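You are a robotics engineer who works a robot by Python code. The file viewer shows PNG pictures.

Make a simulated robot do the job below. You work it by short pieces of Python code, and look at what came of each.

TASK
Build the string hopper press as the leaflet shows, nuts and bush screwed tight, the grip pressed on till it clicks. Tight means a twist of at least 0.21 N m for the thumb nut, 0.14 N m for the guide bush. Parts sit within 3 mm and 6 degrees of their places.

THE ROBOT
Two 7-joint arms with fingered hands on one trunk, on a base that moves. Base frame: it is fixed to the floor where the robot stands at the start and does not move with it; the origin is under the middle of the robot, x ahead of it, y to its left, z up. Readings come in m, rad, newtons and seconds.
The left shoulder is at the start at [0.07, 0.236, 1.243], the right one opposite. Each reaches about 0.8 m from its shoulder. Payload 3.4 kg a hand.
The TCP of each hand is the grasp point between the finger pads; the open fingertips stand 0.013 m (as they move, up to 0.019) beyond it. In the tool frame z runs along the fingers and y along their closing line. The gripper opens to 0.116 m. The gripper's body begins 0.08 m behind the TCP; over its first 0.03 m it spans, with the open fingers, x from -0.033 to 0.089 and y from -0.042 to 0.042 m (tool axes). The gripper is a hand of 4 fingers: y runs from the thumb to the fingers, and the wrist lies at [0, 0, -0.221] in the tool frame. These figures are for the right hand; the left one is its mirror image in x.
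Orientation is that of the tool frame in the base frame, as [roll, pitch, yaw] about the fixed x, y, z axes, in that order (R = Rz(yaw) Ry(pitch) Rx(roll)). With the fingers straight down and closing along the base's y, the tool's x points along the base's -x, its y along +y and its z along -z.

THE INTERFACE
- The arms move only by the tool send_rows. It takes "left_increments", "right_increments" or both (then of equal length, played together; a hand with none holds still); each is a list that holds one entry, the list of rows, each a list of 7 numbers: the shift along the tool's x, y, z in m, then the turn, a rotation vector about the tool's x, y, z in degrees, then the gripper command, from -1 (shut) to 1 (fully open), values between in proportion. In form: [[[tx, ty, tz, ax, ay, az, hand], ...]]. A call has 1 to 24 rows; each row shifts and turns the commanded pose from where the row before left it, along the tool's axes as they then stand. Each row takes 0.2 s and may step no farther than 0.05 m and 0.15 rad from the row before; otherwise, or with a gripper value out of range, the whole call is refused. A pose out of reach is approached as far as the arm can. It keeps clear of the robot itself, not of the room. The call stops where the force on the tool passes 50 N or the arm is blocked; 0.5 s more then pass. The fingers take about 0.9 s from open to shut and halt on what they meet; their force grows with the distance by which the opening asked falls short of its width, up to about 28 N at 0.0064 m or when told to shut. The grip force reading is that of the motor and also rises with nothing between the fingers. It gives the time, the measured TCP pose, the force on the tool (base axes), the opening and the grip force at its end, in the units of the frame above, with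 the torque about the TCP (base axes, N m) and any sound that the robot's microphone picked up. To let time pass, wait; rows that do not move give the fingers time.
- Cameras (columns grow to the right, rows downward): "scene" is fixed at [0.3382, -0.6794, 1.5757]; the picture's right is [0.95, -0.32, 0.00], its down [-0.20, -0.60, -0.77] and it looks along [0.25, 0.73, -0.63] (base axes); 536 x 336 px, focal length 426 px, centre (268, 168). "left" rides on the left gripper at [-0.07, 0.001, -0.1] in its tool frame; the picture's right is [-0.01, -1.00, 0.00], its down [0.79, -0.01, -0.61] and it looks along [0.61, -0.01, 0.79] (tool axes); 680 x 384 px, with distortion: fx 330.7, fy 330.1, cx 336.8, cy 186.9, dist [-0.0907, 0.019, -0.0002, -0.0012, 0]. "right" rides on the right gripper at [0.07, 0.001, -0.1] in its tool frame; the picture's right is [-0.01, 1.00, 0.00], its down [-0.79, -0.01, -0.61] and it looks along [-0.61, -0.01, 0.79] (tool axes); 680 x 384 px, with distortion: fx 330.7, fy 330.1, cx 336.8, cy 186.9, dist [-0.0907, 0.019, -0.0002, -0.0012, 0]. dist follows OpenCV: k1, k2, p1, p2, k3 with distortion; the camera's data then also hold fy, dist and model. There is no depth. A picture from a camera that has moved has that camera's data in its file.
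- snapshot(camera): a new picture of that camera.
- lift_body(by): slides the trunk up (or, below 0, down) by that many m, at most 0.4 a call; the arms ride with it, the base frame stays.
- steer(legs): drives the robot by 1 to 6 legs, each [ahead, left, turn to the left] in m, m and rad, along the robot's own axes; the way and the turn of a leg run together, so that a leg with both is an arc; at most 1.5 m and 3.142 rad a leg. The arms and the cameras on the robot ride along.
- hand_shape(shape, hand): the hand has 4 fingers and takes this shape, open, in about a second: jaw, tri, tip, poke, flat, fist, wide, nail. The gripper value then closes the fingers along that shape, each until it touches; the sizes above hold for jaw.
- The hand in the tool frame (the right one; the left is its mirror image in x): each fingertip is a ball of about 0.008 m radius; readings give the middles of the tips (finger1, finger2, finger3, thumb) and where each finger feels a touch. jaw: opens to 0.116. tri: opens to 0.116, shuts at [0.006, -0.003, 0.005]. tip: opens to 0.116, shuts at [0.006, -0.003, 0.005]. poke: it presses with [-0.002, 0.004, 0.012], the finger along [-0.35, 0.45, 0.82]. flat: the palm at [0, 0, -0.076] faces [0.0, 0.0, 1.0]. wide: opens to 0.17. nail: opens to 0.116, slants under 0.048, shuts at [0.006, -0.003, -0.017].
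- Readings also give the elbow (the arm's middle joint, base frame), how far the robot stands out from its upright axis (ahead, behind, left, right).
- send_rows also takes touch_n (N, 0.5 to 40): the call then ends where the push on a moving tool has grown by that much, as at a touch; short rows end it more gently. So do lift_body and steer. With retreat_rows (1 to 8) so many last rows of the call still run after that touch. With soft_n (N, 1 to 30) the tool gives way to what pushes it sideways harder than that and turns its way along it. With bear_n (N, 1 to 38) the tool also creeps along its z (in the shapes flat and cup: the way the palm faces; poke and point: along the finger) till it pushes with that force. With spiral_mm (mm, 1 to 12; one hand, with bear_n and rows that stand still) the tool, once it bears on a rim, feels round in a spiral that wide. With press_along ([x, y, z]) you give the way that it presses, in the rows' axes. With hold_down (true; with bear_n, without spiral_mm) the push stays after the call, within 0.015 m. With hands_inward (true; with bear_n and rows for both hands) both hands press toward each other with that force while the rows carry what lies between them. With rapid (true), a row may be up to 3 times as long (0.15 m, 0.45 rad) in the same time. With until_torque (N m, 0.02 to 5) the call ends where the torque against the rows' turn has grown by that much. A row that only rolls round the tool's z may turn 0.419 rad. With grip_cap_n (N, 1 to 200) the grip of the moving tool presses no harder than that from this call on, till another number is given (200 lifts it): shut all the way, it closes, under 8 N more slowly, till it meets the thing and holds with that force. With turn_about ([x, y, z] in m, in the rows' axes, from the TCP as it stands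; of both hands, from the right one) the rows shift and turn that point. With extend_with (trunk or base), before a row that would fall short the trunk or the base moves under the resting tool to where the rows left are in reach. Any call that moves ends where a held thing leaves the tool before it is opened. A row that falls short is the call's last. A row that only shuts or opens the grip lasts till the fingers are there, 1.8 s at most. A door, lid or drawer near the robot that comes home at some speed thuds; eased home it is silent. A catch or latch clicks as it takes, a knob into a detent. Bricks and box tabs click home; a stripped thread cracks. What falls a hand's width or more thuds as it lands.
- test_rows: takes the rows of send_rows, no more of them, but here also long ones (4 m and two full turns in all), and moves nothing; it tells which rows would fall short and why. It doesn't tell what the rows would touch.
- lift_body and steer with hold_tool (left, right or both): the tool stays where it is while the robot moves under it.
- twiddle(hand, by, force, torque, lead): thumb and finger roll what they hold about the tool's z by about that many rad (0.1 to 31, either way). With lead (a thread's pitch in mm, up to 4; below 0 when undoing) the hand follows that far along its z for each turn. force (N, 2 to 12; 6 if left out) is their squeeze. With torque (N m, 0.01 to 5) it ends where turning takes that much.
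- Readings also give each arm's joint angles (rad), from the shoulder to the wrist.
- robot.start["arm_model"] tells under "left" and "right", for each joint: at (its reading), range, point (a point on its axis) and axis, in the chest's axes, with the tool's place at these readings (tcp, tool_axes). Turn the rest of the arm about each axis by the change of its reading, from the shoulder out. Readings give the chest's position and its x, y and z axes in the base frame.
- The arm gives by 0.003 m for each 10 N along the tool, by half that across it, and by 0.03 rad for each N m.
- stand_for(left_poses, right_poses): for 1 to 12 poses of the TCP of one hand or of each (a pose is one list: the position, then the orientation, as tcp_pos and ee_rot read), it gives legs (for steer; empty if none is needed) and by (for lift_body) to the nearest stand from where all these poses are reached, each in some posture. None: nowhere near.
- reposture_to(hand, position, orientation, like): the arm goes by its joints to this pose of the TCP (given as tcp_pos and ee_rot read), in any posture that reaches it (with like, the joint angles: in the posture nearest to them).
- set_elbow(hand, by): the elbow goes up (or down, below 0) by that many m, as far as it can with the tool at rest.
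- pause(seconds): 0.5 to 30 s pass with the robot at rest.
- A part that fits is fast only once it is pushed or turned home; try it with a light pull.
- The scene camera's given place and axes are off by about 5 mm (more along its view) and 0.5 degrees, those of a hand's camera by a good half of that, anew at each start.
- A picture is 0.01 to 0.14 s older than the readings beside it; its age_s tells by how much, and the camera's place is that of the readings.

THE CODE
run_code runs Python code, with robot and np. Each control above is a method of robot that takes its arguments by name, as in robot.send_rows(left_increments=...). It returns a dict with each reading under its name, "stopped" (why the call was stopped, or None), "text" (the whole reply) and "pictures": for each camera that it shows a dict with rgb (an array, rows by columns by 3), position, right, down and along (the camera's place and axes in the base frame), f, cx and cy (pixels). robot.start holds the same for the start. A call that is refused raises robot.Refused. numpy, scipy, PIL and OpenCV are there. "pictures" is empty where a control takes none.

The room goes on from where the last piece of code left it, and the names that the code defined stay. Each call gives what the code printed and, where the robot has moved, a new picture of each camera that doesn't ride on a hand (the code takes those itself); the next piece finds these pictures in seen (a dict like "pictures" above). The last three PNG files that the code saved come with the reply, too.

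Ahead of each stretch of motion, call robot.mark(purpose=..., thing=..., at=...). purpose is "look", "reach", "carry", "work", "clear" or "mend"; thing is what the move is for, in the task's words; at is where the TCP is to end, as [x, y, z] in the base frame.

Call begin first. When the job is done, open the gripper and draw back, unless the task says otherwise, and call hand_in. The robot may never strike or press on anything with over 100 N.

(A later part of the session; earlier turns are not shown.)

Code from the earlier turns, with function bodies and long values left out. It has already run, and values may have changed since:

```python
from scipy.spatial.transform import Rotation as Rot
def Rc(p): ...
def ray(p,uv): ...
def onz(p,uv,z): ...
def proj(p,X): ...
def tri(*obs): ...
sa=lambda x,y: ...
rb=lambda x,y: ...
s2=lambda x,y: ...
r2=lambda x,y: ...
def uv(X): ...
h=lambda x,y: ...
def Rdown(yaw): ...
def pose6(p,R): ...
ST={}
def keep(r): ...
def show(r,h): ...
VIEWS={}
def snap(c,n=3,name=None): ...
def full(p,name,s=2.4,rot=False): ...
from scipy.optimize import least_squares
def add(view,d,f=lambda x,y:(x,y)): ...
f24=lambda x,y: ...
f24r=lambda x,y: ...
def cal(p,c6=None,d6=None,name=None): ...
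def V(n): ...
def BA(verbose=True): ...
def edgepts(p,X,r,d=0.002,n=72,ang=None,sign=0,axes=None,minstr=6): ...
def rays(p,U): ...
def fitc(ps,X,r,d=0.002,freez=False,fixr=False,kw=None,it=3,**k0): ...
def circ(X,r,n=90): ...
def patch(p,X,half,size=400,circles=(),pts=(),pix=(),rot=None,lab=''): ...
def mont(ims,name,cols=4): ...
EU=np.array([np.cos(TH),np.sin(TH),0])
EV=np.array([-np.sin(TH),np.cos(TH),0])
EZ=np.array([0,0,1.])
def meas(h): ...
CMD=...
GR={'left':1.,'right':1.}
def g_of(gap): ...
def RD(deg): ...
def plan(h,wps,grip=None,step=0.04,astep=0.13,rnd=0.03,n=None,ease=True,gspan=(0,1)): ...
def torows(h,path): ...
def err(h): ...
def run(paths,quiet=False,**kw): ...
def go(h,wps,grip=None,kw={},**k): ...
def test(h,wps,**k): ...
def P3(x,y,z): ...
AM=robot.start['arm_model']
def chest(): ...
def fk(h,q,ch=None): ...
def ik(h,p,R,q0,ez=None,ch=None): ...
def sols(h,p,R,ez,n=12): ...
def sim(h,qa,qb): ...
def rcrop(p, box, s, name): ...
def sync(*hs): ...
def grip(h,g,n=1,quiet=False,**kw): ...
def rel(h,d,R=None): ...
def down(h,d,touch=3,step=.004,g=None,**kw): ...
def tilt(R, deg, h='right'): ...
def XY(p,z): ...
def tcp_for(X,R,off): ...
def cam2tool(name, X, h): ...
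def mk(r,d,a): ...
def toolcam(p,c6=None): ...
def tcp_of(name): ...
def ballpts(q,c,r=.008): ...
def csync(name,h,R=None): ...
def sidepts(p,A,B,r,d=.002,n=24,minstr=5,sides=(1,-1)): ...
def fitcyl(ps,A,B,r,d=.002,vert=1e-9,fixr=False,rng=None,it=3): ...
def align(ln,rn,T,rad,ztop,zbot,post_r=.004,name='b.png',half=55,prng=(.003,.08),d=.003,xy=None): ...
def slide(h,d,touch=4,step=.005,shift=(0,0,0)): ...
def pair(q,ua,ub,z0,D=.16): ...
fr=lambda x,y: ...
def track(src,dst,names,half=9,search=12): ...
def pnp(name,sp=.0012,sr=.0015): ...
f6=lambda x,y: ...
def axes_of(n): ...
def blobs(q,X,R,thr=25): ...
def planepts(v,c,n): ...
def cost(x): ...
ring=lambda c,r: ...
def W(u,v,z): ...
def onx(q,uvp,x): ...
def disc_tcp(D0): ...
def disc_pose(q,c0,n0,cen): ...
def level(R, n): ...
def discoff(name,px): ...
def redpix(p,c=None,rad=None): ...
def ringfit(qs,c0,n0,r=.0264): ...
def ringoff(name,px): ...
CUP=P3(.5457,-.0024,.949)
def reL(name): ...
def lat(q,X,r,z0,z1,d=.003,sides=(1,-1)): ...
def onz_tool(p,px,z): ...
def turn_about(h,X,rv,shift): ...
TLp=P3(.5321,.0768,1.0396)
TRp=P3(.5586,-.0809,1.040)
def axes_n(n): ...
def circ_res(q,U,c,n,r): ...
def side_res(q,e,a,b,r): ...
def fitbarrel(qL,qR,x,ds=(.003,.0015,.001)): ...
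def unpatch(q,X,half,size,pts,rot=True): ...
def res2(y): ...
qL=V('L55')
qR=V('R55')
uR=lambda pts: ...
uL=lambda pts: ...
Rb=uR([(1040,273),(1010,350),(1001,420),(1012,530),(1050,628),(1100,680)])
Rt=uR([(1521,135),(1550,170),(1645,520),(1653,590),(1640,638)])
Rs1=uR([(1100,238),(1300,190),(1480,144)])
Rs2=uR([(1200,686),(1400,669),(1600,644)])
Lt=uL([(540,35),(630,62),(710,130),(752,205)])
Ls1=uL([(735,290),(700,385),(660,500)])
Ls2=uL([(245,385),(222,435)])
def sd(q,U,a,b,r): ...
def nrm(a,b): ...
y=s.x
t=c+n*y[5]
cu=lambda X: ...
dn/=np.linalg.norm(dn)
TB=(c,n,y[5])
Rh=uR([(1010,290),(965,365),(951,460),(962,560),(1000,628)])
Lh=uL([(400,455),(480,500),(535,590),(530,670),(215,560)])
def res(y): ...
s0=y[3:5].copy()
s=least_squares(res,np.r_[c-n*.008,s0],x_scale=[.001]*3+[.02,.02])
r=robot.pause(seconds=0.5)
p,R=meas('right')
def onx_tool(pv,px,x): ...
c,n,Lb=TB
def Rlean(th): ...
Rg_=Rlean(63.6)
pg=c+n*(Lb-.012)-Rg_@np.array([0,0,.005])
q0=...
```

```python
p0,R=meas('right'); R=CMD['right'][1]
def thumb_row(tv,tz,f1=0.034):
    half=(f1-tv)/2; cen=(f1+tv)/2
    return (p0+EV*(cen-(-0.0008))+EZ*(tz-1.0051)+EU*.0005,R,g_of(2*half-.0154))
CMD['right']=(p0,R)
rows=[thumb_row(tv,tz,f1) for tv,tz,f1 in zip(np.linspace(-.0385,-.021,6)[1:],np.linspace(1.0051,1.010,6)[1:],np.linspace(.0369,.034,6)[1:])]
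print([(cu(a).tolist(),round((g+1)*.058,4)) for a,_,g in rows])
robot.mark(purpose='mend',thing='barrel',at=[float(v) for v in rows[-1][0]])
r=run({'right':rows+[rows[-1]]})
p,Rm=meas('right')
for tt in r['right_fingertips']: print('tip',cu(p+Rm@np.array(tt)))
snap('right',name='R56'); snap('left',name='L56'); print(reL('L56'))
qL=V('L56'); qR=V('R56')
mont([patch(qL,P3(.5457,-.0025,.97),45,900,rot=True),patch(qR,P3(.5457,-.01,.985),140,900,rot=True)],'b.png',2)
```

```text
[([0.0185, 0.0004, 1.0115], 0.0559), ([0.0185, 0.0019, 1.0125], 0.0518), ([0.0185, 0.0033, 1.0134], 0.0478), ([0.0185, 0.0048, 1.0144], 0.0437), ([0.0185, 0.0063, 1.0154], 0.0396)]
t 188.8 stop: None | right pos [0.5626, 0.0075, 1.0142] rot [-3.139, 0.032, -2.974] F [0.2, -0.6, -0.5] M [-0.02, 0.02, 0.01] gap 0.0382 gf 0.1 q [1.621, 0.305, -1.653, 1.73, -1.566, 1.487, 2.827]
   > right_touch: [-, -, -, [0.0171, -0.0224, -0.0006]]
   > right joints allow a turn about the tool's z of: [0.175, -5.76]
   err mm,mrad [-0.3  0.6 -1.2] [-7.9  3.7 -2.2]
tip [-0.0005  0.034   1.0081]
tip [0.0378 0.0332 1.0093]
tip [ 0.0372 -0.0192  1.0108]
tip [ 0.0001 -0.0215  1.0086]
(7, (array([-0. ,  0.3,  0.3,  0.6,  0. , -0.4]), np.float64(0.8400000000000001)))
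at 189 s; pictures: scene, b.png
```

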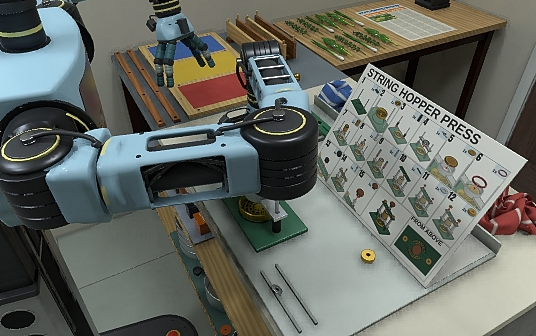

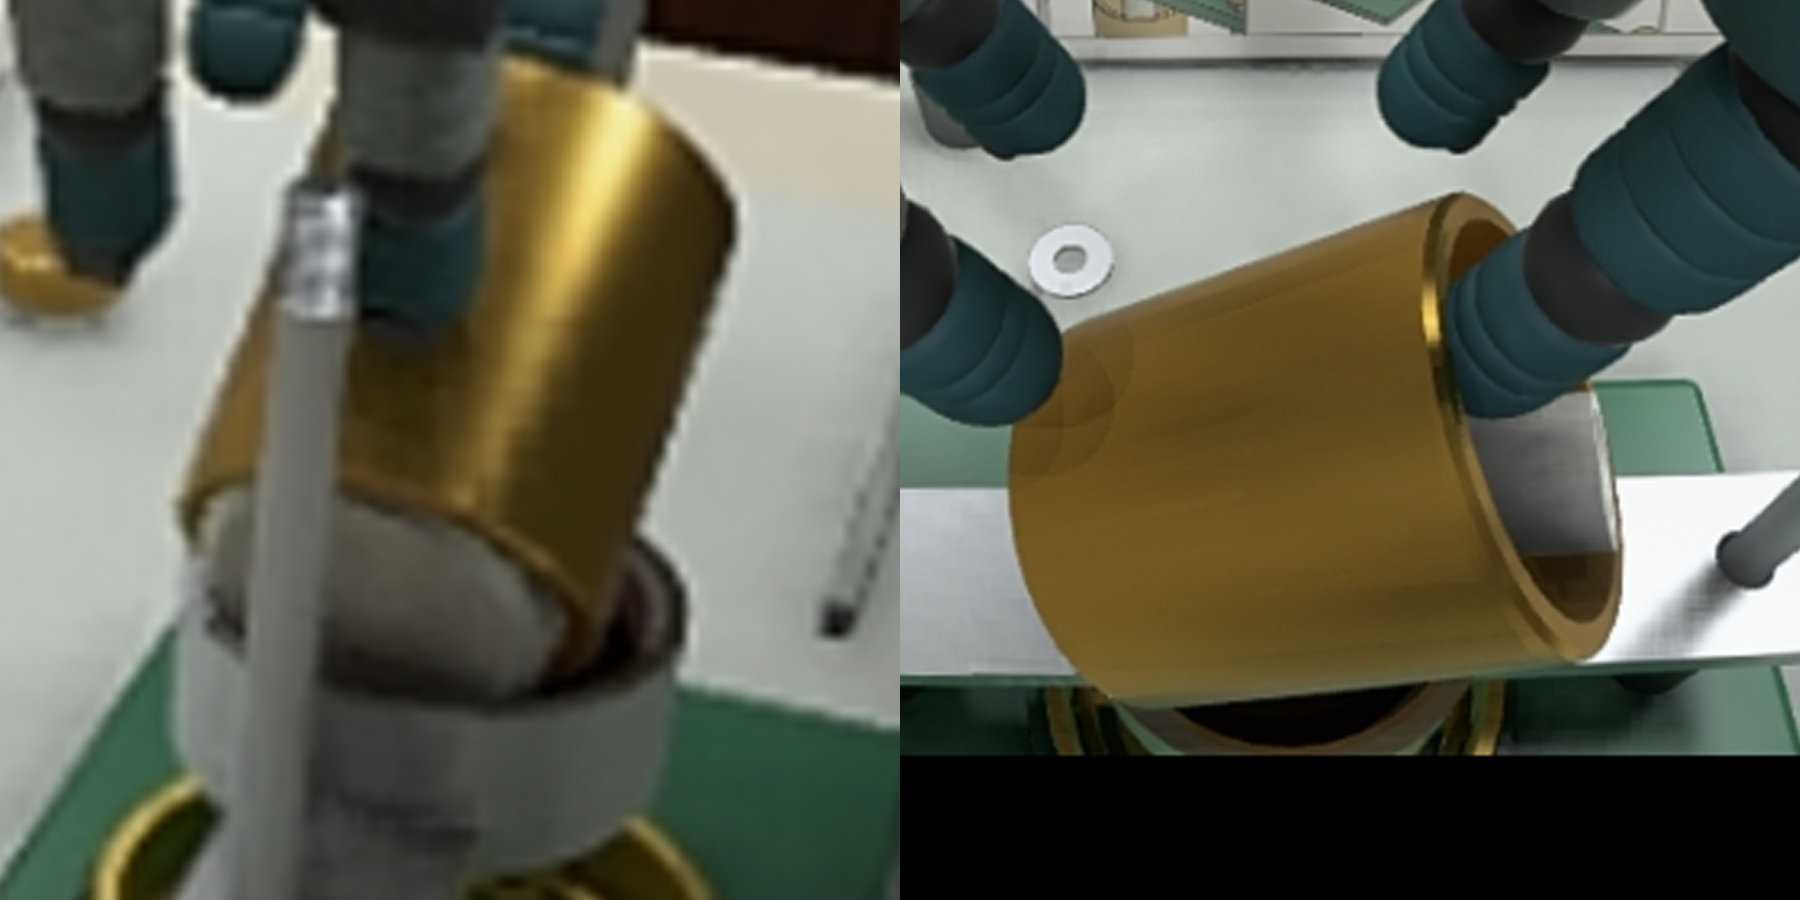

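```python
def fitB(picks,y0):
    def res(y):
        c=y[:3]; n=nrm(*y[3:5]); t=c+n*.0605; ro=.0283; o=[]
        for q,kind,U in picks:
            o.append(sd(q,U,c,t,ro) if kind=='s' else circ_res(q,U,c if kind=='b' else t,n,ro-.0004))
        return np.concatenate(o)
    s=least_squares(res,y0,x_scale=[.001]*3+[.02,.02]); y=s.x; print(s.fun.round(1))
    c=y[:3]; n=nrm(*y[3:5]); t=c+n*.0605; print('tilt',np.degrees(np.arccos(n[2])).round(1),'n uv',(n@EU).round(3),(n@EV).round(3))
    dn=np.cross(n,np.cross(n,EZ)); dn/=np.linalg.norm(dn)
    for nm,X in (('bottom c',c),('top c',t),('bottom low',c+dn*.0283),('bottom high',c-dn*.0283),('top low',t+dn*.0283),('top high inner',t-dn*.0243)): print(nm,cu(X))
    return y,c,n
uR=lambda pts: unpatch(qR,P3(.5457,-.01,.985),140,900,np.array(pts)-[900,0])
uL=lambda pts: unpatch(qL,P3(.5457,-.0025,.97),45,900,np.array(pts))
y,c,n=fitB([(qR,'b',uR([(1008,480),(1018,560),(1055,645),(1100,693)])),(qR,'t',uR([(1460,192),(1505,215),(1622,580),(1608,645),(1580,661)])),(qR,'s',uR([(1100,318),(1250,265),(1420,203),(1200,704),(1380,686),(1540,667)])),
 (qL,'b',uL([(180,505),(360,485),(470,520),(560,580)])),(qL,'t',uL([(540,58),(640,98),(710,165),(737,220)])),(qL,'s',uL([(720,290),(680,400),(645,510),(250,290),(200,450)]))],y[:5])
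```

```text
[-0.2 -0.2 -0.8 -1.7 -0.4 -1.3 -0.4 -1.5 -0.5  0.  -0.4 -0.4 -0.1 -0.1 -0.3  0.9 -0.5 -0.3 -0.9  0.1 -0.3 -1.6 -1.5 -1.2 -1.4 -1.1  1.7  0.6]
tilt 52.6 n uv -0.062 -0.792
bottom c [0.0011 0.0201 0.9616]
top c [-0.0027 -0.0278  0.9983]
bottom low [-0.0003  0.003   0.9391]
bottom high [0.0024 0.0373 0.984 ]
top low [-0.004  -0.0449  0.9758]
top high inner [-0.0015 -0.0131  1.0176]
at 189 s; pictures: none, as the robot has not moved
```

```python
rows=[thumb_row(tv,tz,.034) for tv,tz in zip(np.linspace(-.021,-.005,5)[1:],np.linspace(1.010,1.0135,5)[1:])]
robot.mark(purpose='mend',thing='barrel',at=[float(v) for v in rows[-1][0]])
r=run({'right':rows+[rows[-1]]*2})
p,Rm=meas('right')
for tt in r['right_fingertips']: print('tip',cu(p+Rm@np.array(tt)))
snap('right',name='R57'); snap('left',name='L57'); print(reL('L57'))
qL=V('L57'); qR=V('R57')
mont([patch(qL,P3(.5457,-.0025,.97),45,900,rot=True),patch(qR,P3(.5457,.005,.985),140,900,rot=True)],'b.png',2)
```

```text
t 190.3 stop: None | right pos [0.5609, 0.016, 1.019] rot [-3.139, 0.032, -2.974] F [-0.6, -0.9, 0.5] M [0.03, 0.01, -0.01] gap 0.0232 gf 0.0 q [1.627, 0.281, -1.644, 1.716, -1.559, 1.496, 2.836]
   > right joints allow a turn about the tool's z of: [0.175, -5.76]
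   err mm,mrad [-0.6  1.2  0.1] [-7.9  3.7 -2.2]
tip [-0.0009  0.0345  1.0144]
tip [0.0379 0.0354 1.0141]
tip [ 0.0372 -0.0028  1.0155]
tip [-0.0002 -0.0048  1.0136]
(7, (array([ 0.1,  0.3,  0.3,  0.6, -0.1, -0.3]), np.float64(0.76)))
at 190 s; pictures: scene, b.png
```

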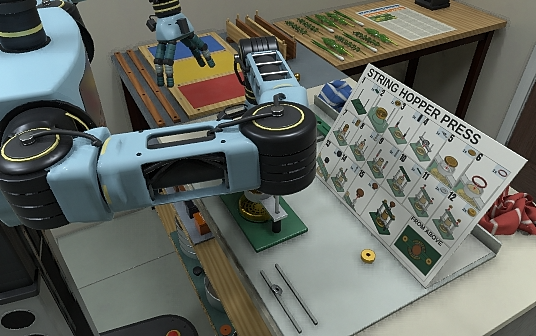

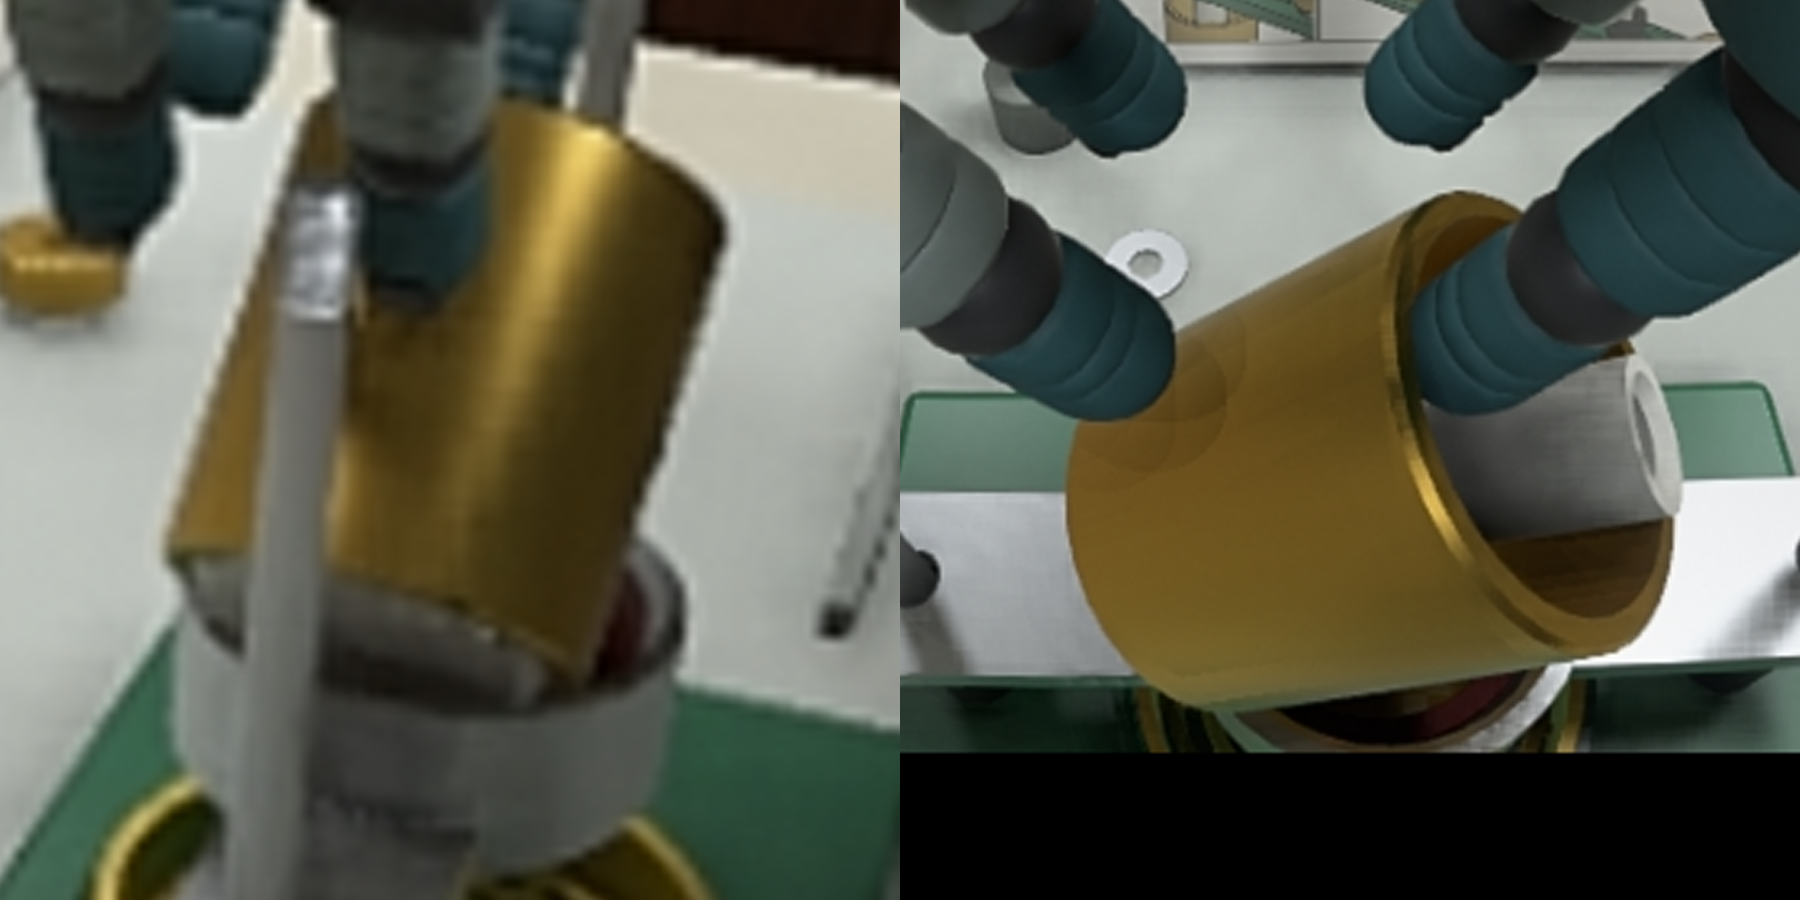

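```python
uR=lambda pts: unpatch(qR,P3(.5457,.005,.985),140,900,np.array(pts)-[900,0])
y,c,n=fitB([(qR,'b',uR([(1066,490),(1078,570),(1125,655),(1180,698)])),(qR,'t',uR([(1460,191),(1505,205),(1672,550),(1660,615),(1620,651)])),(qR,'s',uR([(1200,318),(1300,265),(1410,208),(1280,702),(1420,682),(1560,660)])),
 (qL,'b',uL([(168,555),(360,578),(470,612),(560,660)])),(qL,'t',uL([(540,108),(640,145),(705,190),(727,230)])),(qL,'s',uL([(708,300),(670,420),(638,520),(250,285),(190,480),(300,130)]))],y[:5])
TB=(c,n,.0605)
# stem top
Us=uR([(1635,357),(1665,395),(1682,470),(1672,517),(1645,480),(1622,400)])
def res(z): return np.r_[circ_res(qR,Us,z[:3],nrm(*z[3:5]),.0095),(z[3:5]-y[3:5])*3,((z[:3]-c)@n-.066)*500]
s=least_squares(res,np.r_[c+n*.066,y[3:5]],x_scale=[.001]*3+[.02,.02]); print('stem top',cu(s.x[:3]),s.fun.round(1))
```

```text
[-0.6 -0.1  0.  -0.3 -0.5  0.9  0.2 -1.7 -0.6  0.   0.2  0.1 -0.8 -0.9 -1.  -0.4 -0.6 -0.1 -0.3 -0.3 -0.1 -0.3 -0.4 -0.4 -0.2 -0.1 -0.3 -1.  -0.1]
tilt 42.1 n uv -0.072 -0.667
bottom c [0.0027 0.0256 0.9584]
top c [-0.0016 -0.0148  1.0033]
bottom low [0.0005 0.0047 0.9395]
bottom high [0.005  0.0464 0.9774]
top low [-0.0039 -0.0356  0.9844]
top high inner [0.0003 0.0032 1.0196]
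stem top [-0.004  -0.0288  0.9996] [-0.4 -0.3  0.5 -0.6  0.5 -0.2  0.  -1.3  0.6]
at 190 s; pictures: none, as the robot has not moved
```

```python
p,R=CMD['right']
d=(-EV*.6+EZ*.8)
robot.mark(purpose='mend',thing='barrel',at=[float(v) for v in p+d*.009])
r=run({'right':[(p+d*k,R,GR['right']) for k in (.002,.005,.009)]})
snap('right',name='R58'); snap('left',name='L58'); print(reL('L58'))
qL=V('L58'); qR=V('R58')
def drawB(q,c,n,X,half,size=900):
    ax=axes_n(n); a=np.linspace(0,2*np.pi,48,endpoint=False); C=np.cos(a)[:,None]*ax[0]+np.sin(a)[:,None]*ax[1]
    return patch(q,X,half,size,rot=True,pix=np.vstack([proj(q,c+C*.0283),proj(q,c+n*.0605+C*.0283)]))
mont([drawB(qL,c,n,P3(.5457,-.0025,.97),45),drawB(qR,c,n,P3(.5457,.005,.985),140)],'b.png',2)
```

```text
t 191.3 stop: None | right pos [0.5634, 0.0101, 1.026] rot [-3.14, 0.033, -2.971] F [-0.6, -0.3, -0.3] M [0.01, 0.03, 0.0] gap 0.0231 gf 0.1 q [1.639, 0.297, -1.634, 1.724, -1.548, 1.508, 2.829]
   > right joints allow a turn about the tool's z of: [0.175, -5.76]
   err mm,mrad [ 1.   0.7 -0.1] [-6.8  2.9  0.8]
(7, (array([ 0.1,  0.2,  0.3,  0.7, -0.1, -0.3]), np.float64(0.8)))
at 191 s; pictures: scene, b.png
```

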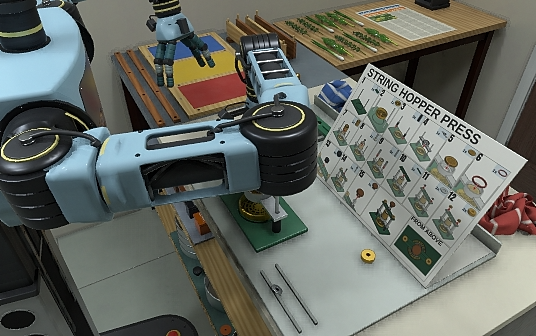

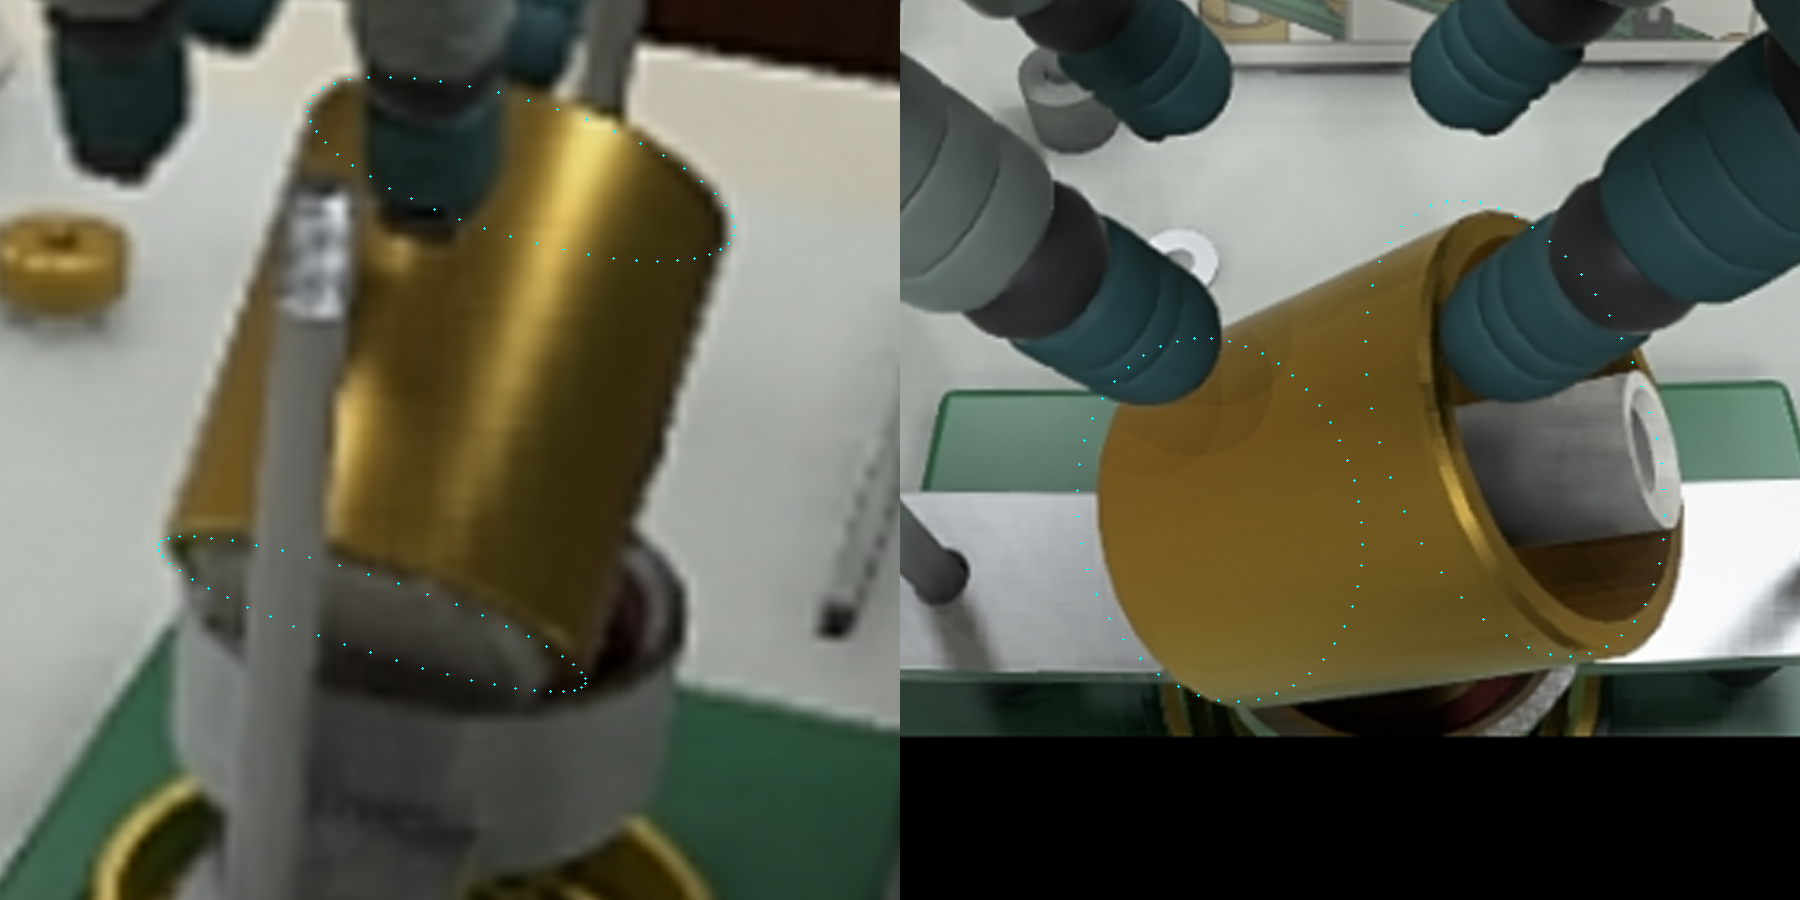

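```python
print(ST['right_fingertips'])
full(VIEWS['R57'],'a.png',rot=True)
for nm,px in (('out',(295,485)),('a',(325,535)),('b',(400,552)),('c',(450,555)),('d',(520,600)),('e',(600,620))):
    X=onx_tool(VIEWS['R55'],f24r(*px),.019); print(nm,X.round(4))
```

```text
[[0.0192, 0.0189, 0.0039], [-0.0196, 0.0199, 0.0055], [-0.019, -0.0183, 0.0042], [0.0193, -0.0195, 0.005]]
out [ 0.019   0.0619 -0.0321]
a [ 0.019   0.0637 -0.0214]
b [ 0.019   0.0555 -0.0173]
c [ 0.019   0.0491 -0.0165]
d [ 0.019   0.0436 -0.0042]
e [0.019  0.0335 0.0021]
at 191 s; pictures: a.png
```

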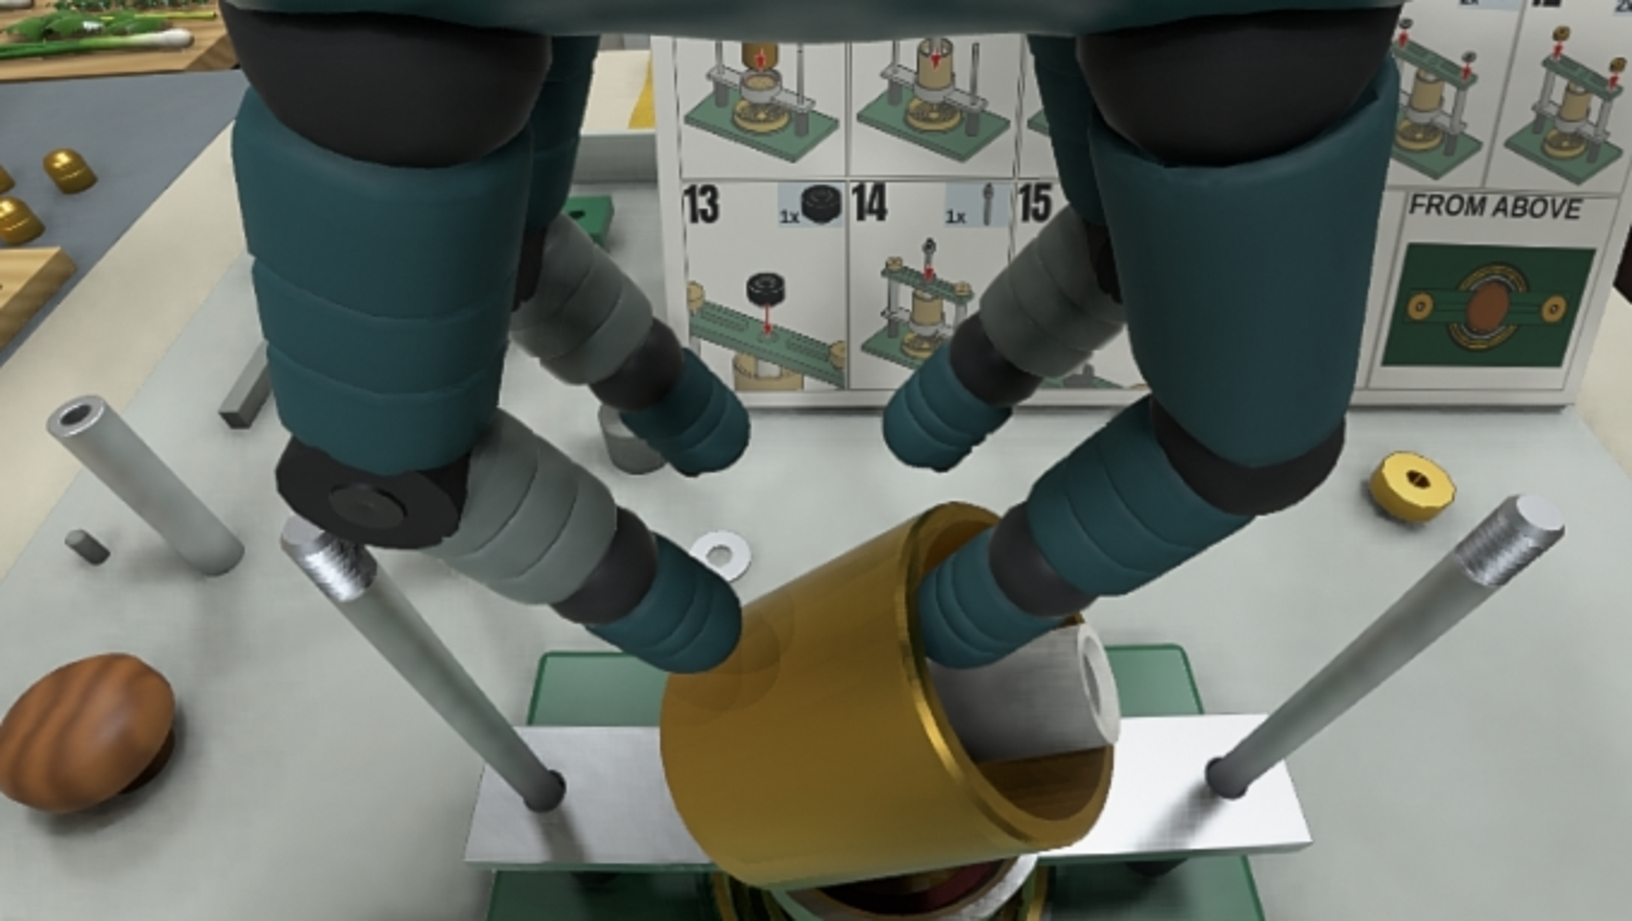

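```python
R=CMD['right'][1]; g=GR['right']
rows=[(thumb_row(tv,tz,tv+.039)[0],R,g) for tv,tz in ((-.008,1.017),(-.004,1.0145),(0,1.014),(.003,1.014),(.006,1.014),(.008,1.014),(.008,1.014))]
robot.mark(purpose='mend',thing='barrel',at=[float(v) for v in rows[-1][0]])
r=run({'right':rows})
p,Rm=meas('right')
for tt in r['right_fingertips']: print('tip',cu(p+Rm@np.array(tt)))
snap('right',name='R59'); snap('left',name='L59'); print(reL('L59'))
qL=V('L59'); qR=V('R59')
mont([patch(qL,P3(.5457,-.0025,.97),45,900,rot=True),patch(qR,P3(.5457,.015,.985),140,900,rot=True)],'b.png',2)
```

```text
t 192.8 stop: None | right pos [0.5582, 0.0268, 1.0197] rot [-3.14, 0.031, -2.971] F [-0.5, -0.6, -0.2] M [-0.02, -0.04, -0.03] gap 0.0234 gf 0.0 q [1.627, 0.237, -1.641, 1.688, -1.557, 1.499, 2.852]
   > right_touch: [-, -, -, [0.0172, -0.0146, 0.0012]]
   > right joints allow a turn about the tool's z of: [0.175, -5.76]
   err mm,mrad [-1.1 -0.8  0.3] [-7.1  4.9  0.8]
tip [-0.0019  0.0455  1.0152]
tip [0.037  0.0466 1.0148]
tip [0.0364 0.0084 1.0161]
tip [-0.0019  0.0071  1.0141]
(7, (array([0.1, 0.3, 0.2, 0.6, 0.2, 0.1]), np.float64(0.7200000000000001)))
at 193 s; pictures: scene, b.png
```

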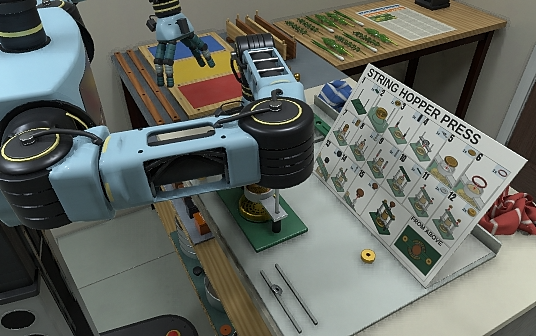

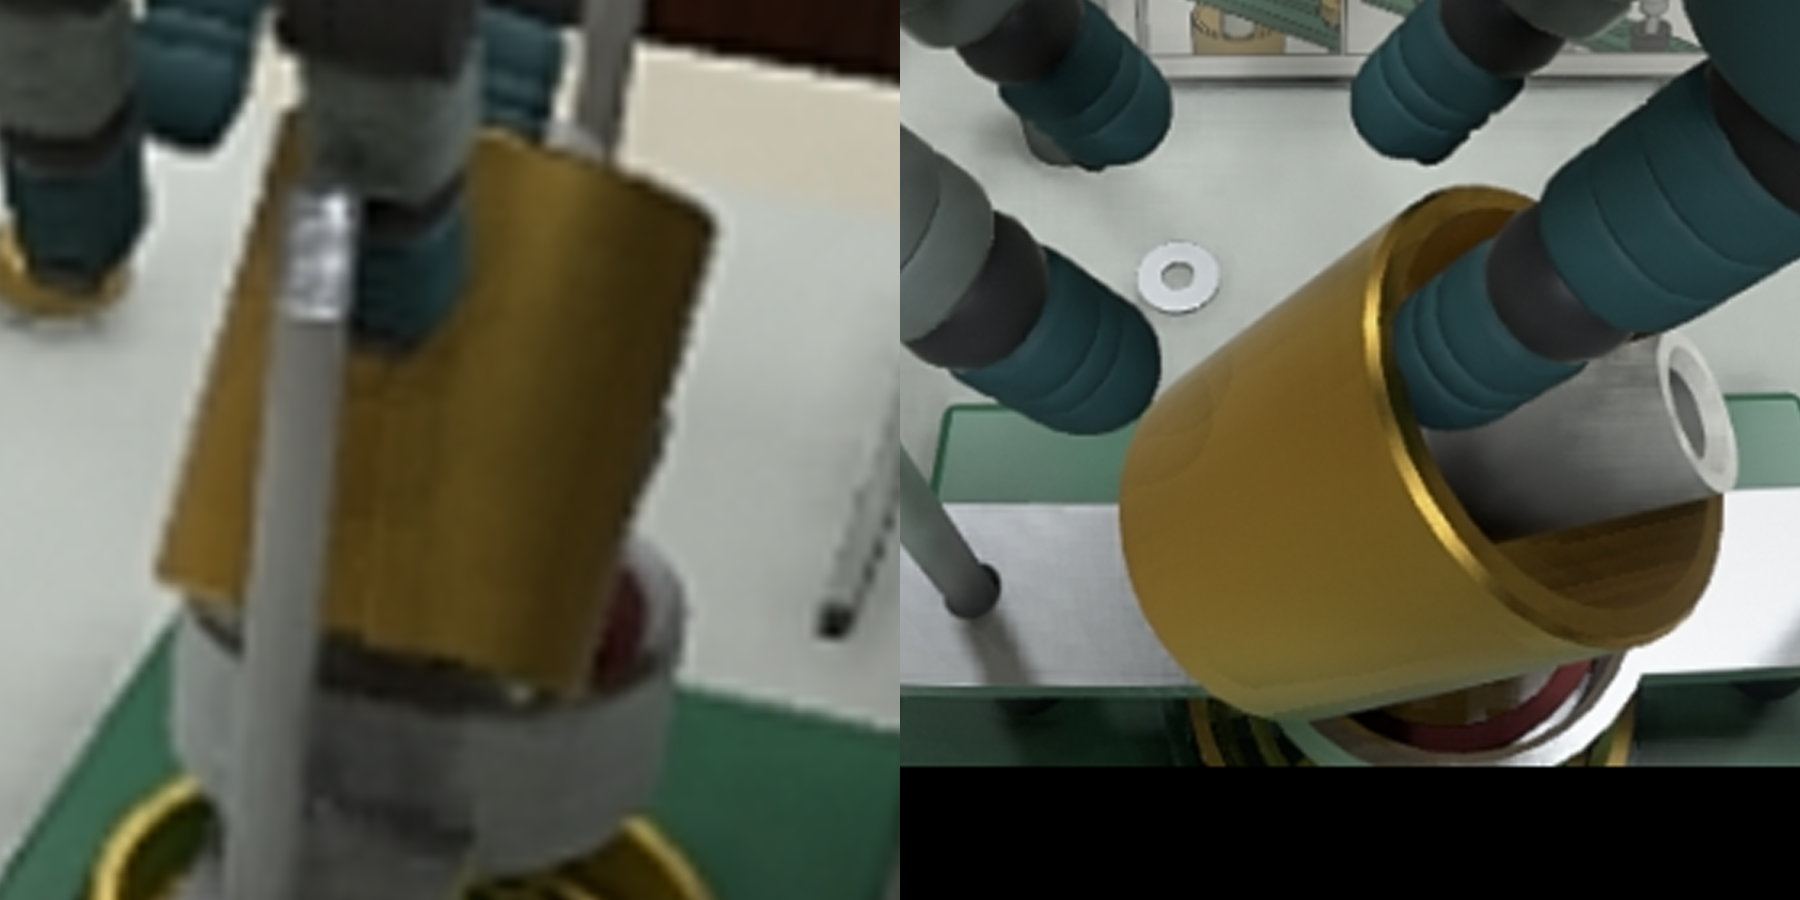

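```python
uR=lambda pts: unpatch(qR,P3(.5457,.015,.985),140,900,np.array(pts)-[900,0])
y,c,n=fitB([(qR,'b',uR([(1119,510),(1135,590),(1185,672),(1240,710)])),(qR,'t',uR([(1475,185),(1525,197),(1723,530),(1703,600),(1650,642)])),(qR,'s',uR([(1200,368),(1290,300),(1380,228),(1350,708),(1470,682),(1580,657)])),
 (qL,'b',uL([(160,582),(360,643),(470,668),(560,692)])),(qL,'t',uL([(520,138),(640,178),(700,205)])),(qL,'s',uL([(700,290),(668,410),(632,525),(235,275),(180,485),(280,130)]))],y[:5])
rows=[(thumb_row(tv,tz,tv+.039)[0],R,g) for tv,tz in ((.006,1.014),(.003,1.014),(0,1.014),(-.003,1.015),(-.004,1.015))]
r=run({'right':rows})
p,Rm=meas('right')
for tt in r['right_fingertips']: print('tip',cu(p+Rm@np.array(tt)))
snap('right',name='R60'); snap('left',name='L60'); print(reL('L60'))
qL=V('L60'); qR=V('R60')
mont([drawB(qL,c,n,P3(.5457,-.0025,.97),45),drawB(qR,c,n,P3(.5457,.015,.985),140)],'b.png',2)
```

```text
[-0.4  0.1 -0.5 -0.5 -1.  -0.1 -0.4 -0.7 -0.8 -1.2 -0.3  1.  -1.3 -1.  -0.7  0.3  0.8  0.3  0.4 -0.4 -0.5 -0.2 -0.   0.2 -0.  -0.1 -0.4 -0.5]
tilt 33.5 n uv -0.051 -0.549
bottom c [0.0027 0.0264 0.9564]
top c [-0.0004 -0.0069  1.0068]
bottom low [0.0005 0.0028 0.9408]
bottom high [0.0049 0.0499 0.972 ]
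top low [-0.0026 -0.0304  0.9912]
top high inner [0.0015 0.0133 1.0202]
t 194.2 stop: None | right pos [0.5607, 0.0166, 1.0208] rot [3.141, 0.033, -2.971] F [0.9, 0.7, -0.9] M [-0.03, 0.01, 0.0] gap 0.0232 gf 0.2 q [1.628, 0.276, -1.641, 1.716, -1.559, 1.499, 2.84]
   > right_touch: [-, -, -, [0.0168, -0.0132, 0.0019]]
   > right joints allow a turn about the tool's z of: [0.175, -5.76]
   err mm,mrad [-0.6  0.8  0.4] [-4.6  3.3  0.9]
tip [-0.0011  0.0351  1.0163]
tip [0.0377 0.0361 1.016 ]
tip [ 0.0371 -0.0021  1.0172]
tip [-0.0011 -0.0033  1.0152]
(7, (array([0.1, 0.3, 0.4, 0.5, 0.3, 0.2]), np.float64(0.8)))
at 194 s; pictures: scene, b.png
```

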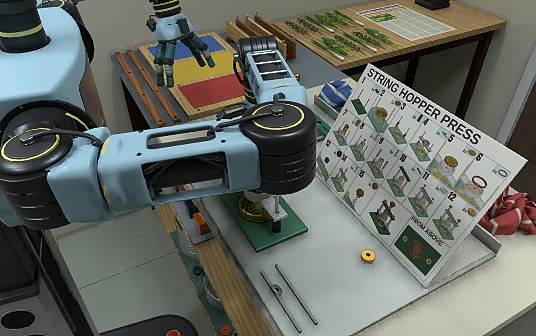

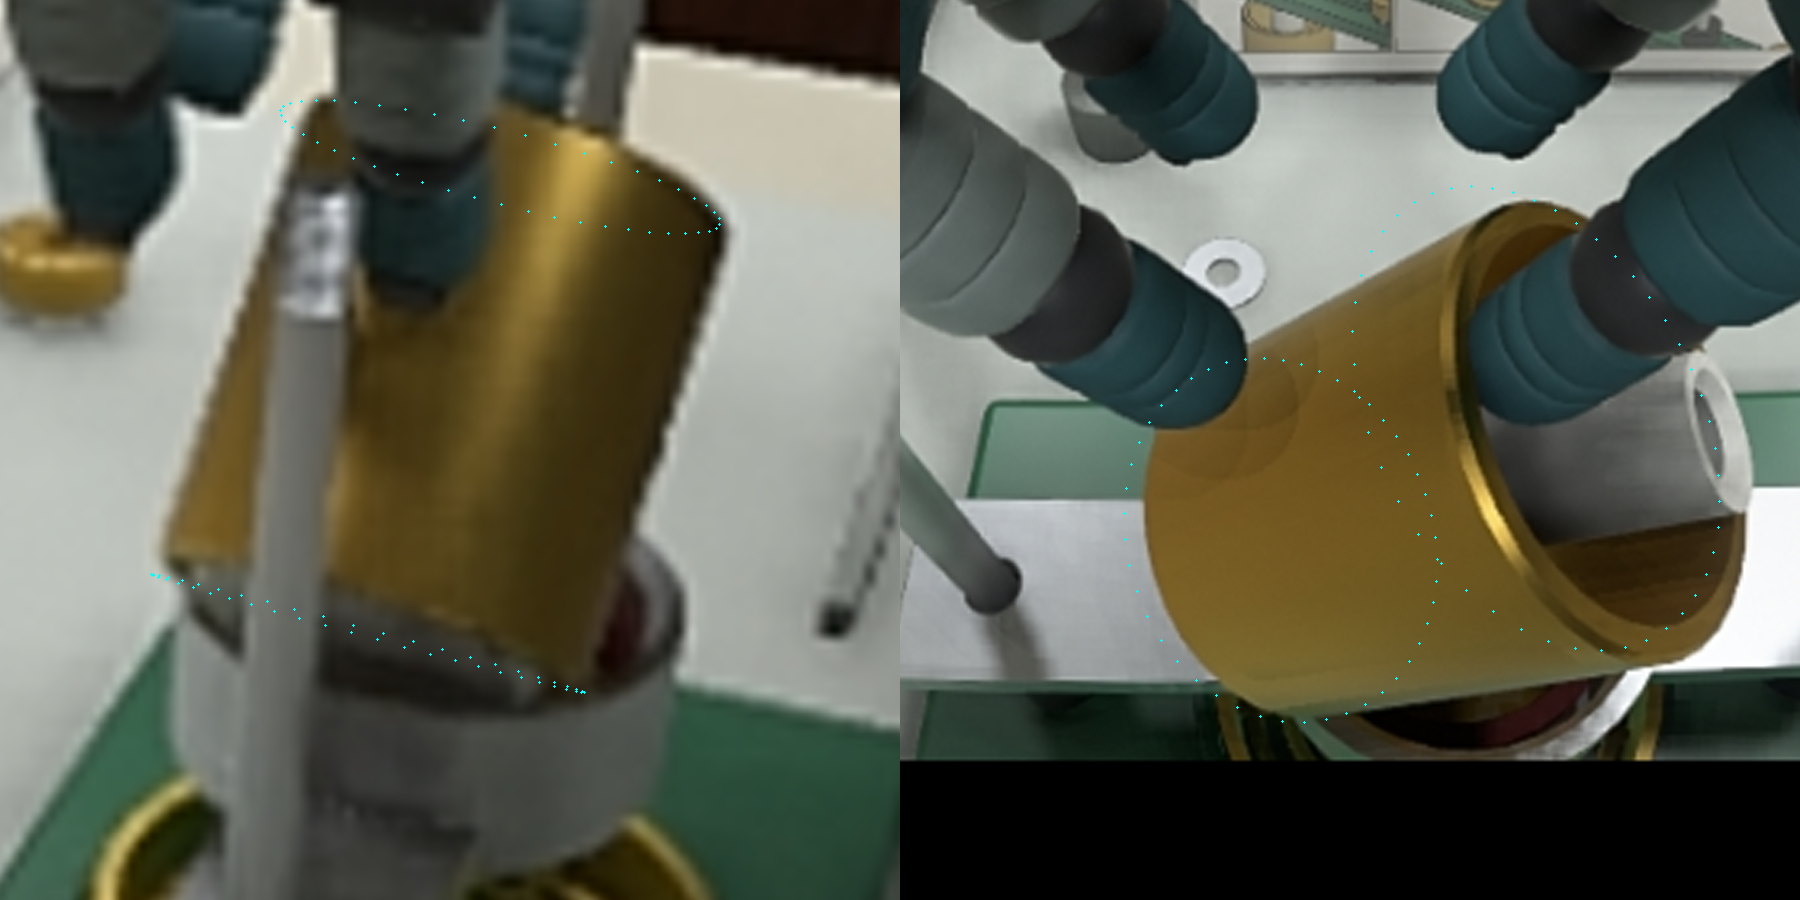

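```python
rows=[thumb_row(-.002,1.013,.037),thumb_row(0,1.0115,.034),thumb_row(.0005,1.011,.030)]
pc=thumb_row(.0005,1.011,.026)[0]
rows+=[(pc,R,g_of(.0105))]
robot.mark(purpose='mend',thing='barrel',at=[float(v) for v in pc])
r=run({'right':rows},quiet=True,grip_cap_n=5)
r=grip('right',-1,n=3,grip_cap_n=5)
p,Rm=meas('right')
for tt in r['right_fingertips']: print('tip',cu(p+Rm@np.array(tt)))
snap('right',name='R61'); snap('left',name='L61'); print(reL('L61'))
qL=V('L61'); qR=V('R61')
mont([drawB(qL,c,n,P3(.5457,-.0025,.97),45),drawB(qR,c,n,P3(.5457,.005,.985),140)],'b.png',2)
```

```text
t 196.9 stop: None | right pos [0.5605, 0.0139, 1.0164] rot [3.14, 0.032, -2.973] F [-0.3, 0.2, 0.2] M [0.03, 0.02, -0.01] gap 0.0088 gf 3.9 q [1.621, 0.284, -1.646, 1.719, -1.564, 1.492, 2.836]
   > right_touch: [[0.0191, 0.0043, 0.0067], -, -, [0.0188, -0.0068, -0.0009]]
   > right joints allow a turn about the tool's z of: [0.175, -5.76]
   err mm,mrad [-1.2  0.4  0. ] [-3.8  4.4 -1.1]
   tips [[0.0184, 0.0087, 0.0022], [-0.0187, 0.0081, 0.0033], [-0.0189, -0.0078, 0.0028], [0.019, -0.0111, 0.0034]]
tip [-0.001   0.0223  1.0136]
tip [0.0361 0.0217 1.0137]
tip [0.0363 0.0058 1.0142]
tip [-0.0016  0.0025  1.0124]
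(7, (array([0.1, 0.3, 0.2, 0.7, 0.1, 0.1]), np.float64(0.76)))
at 197 s; pictures: scene, b.png
```

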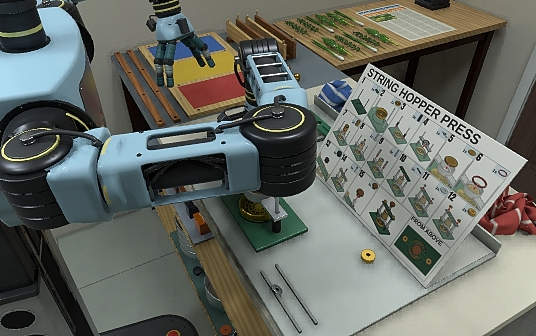

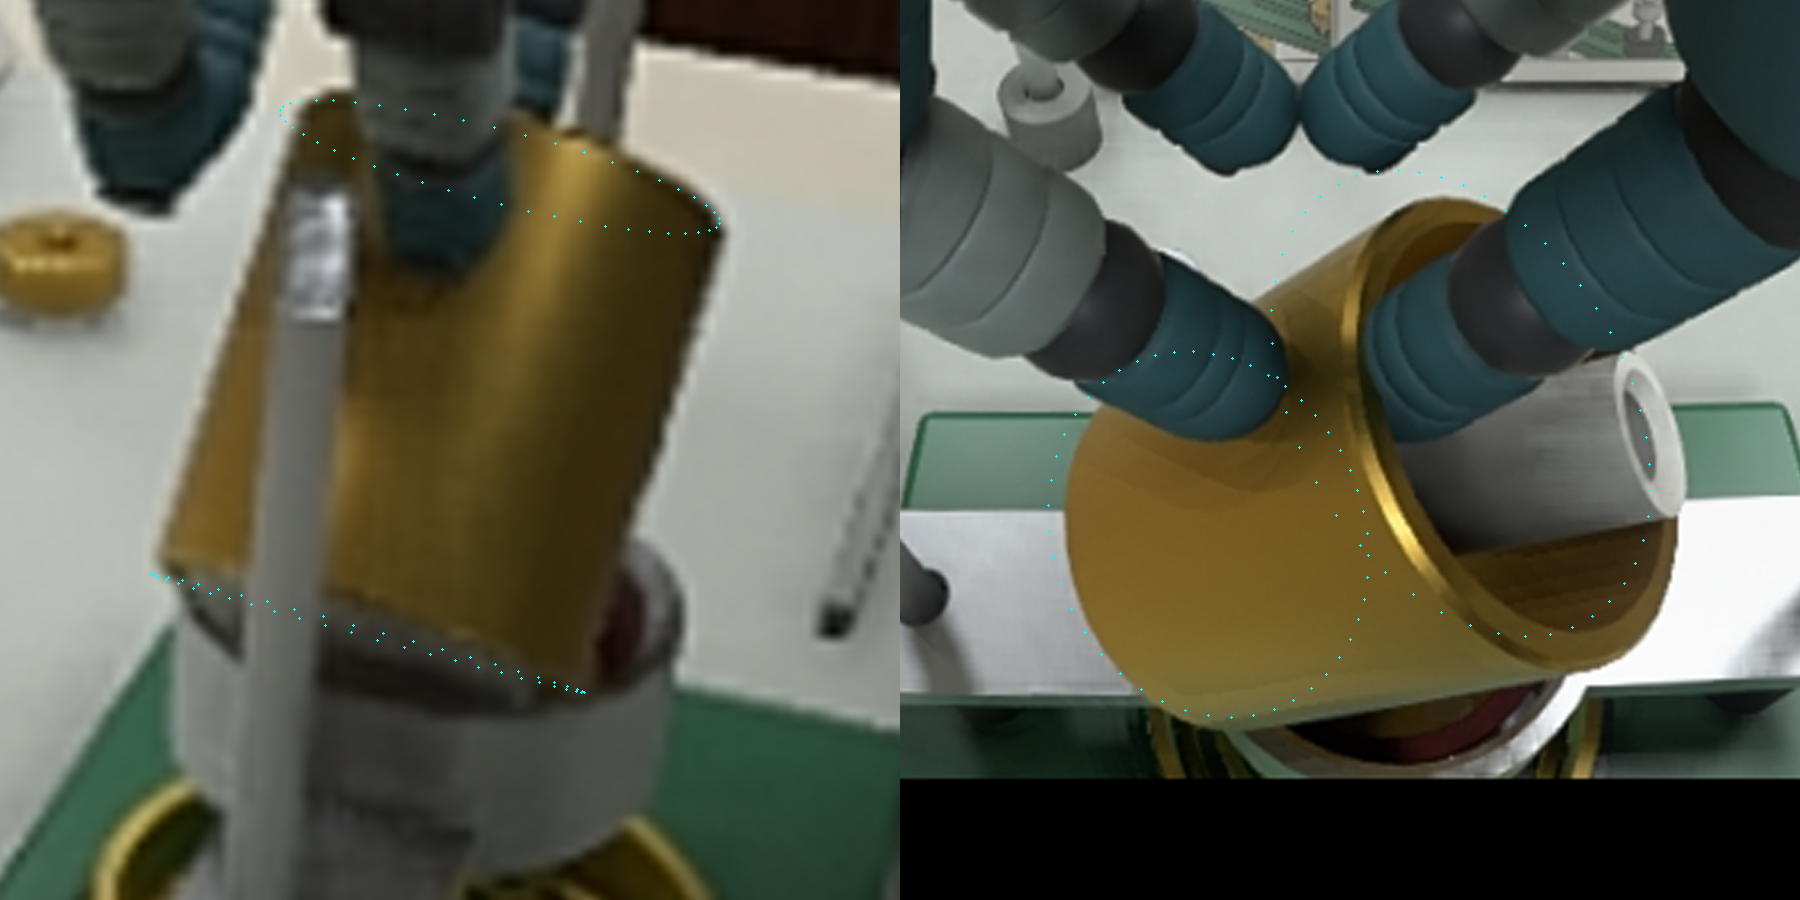

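```python
p,R=CMD['right']
robot.mark(purpose='mend',thing='barrel',at=[float(v) for v in p-EV*.014+EZ*.001])
r=run({'right':[(p-EV*.002*k+EZ*.001*min(k/2,1),R,-1) for k in range(1,8)]},touch_n=4)
p,Rm=meas('right')
for tt in r['right_fingertips']: print('tip',cu(p+Rm@np.array(tt)))
snap('right',name='R62'); snap('left',name='L62'); print(reL('L62'))
qL=V('L62'); qR=V('R62')
mont([patch(qL,P3(.5457,-.0025,.97),45,900,rot=True),patch(qR,P3(.5457,-.005,.985),140,900,rot=True)],'b.png',2)
```

```text
t 198.8 stop: None | right pos [0.5625, 0.0009, 1.017] rot [-3.141, 0.034, -2.971] F [-0.7, 0.3, -0.2] M [0.05, -0.01, -0.02] gap 0.0062 gf 5.1 q [1.623, 0.33, -1.648, 1.749, -1.566, 1.492, 2.822]
   > right_touch: [[0.0188, 0.0016, 0.0075], -, -, [0.0177, -0.0066, 0.0003]]
   > right joints allow a turn about the tool's z of: [0.175, -5.76]
   err mm,mrad [-1.6  1.2 -0.4] [-5.6  2.1  0.8]
tip [-0.0014  0.0082  1.013 ]
tip [0.0363 0.0069 1.0146]
tip [ 0.0367 -0.0065  1.014 ]
tip [-0.0013 -0.0093  1.0126]
(7, (array([-0.4, -0.3, -0.3,  0.7,  0.2, -0.9]), np.float64(0.8)))
at 199 s; pictures: scene, b.png
```

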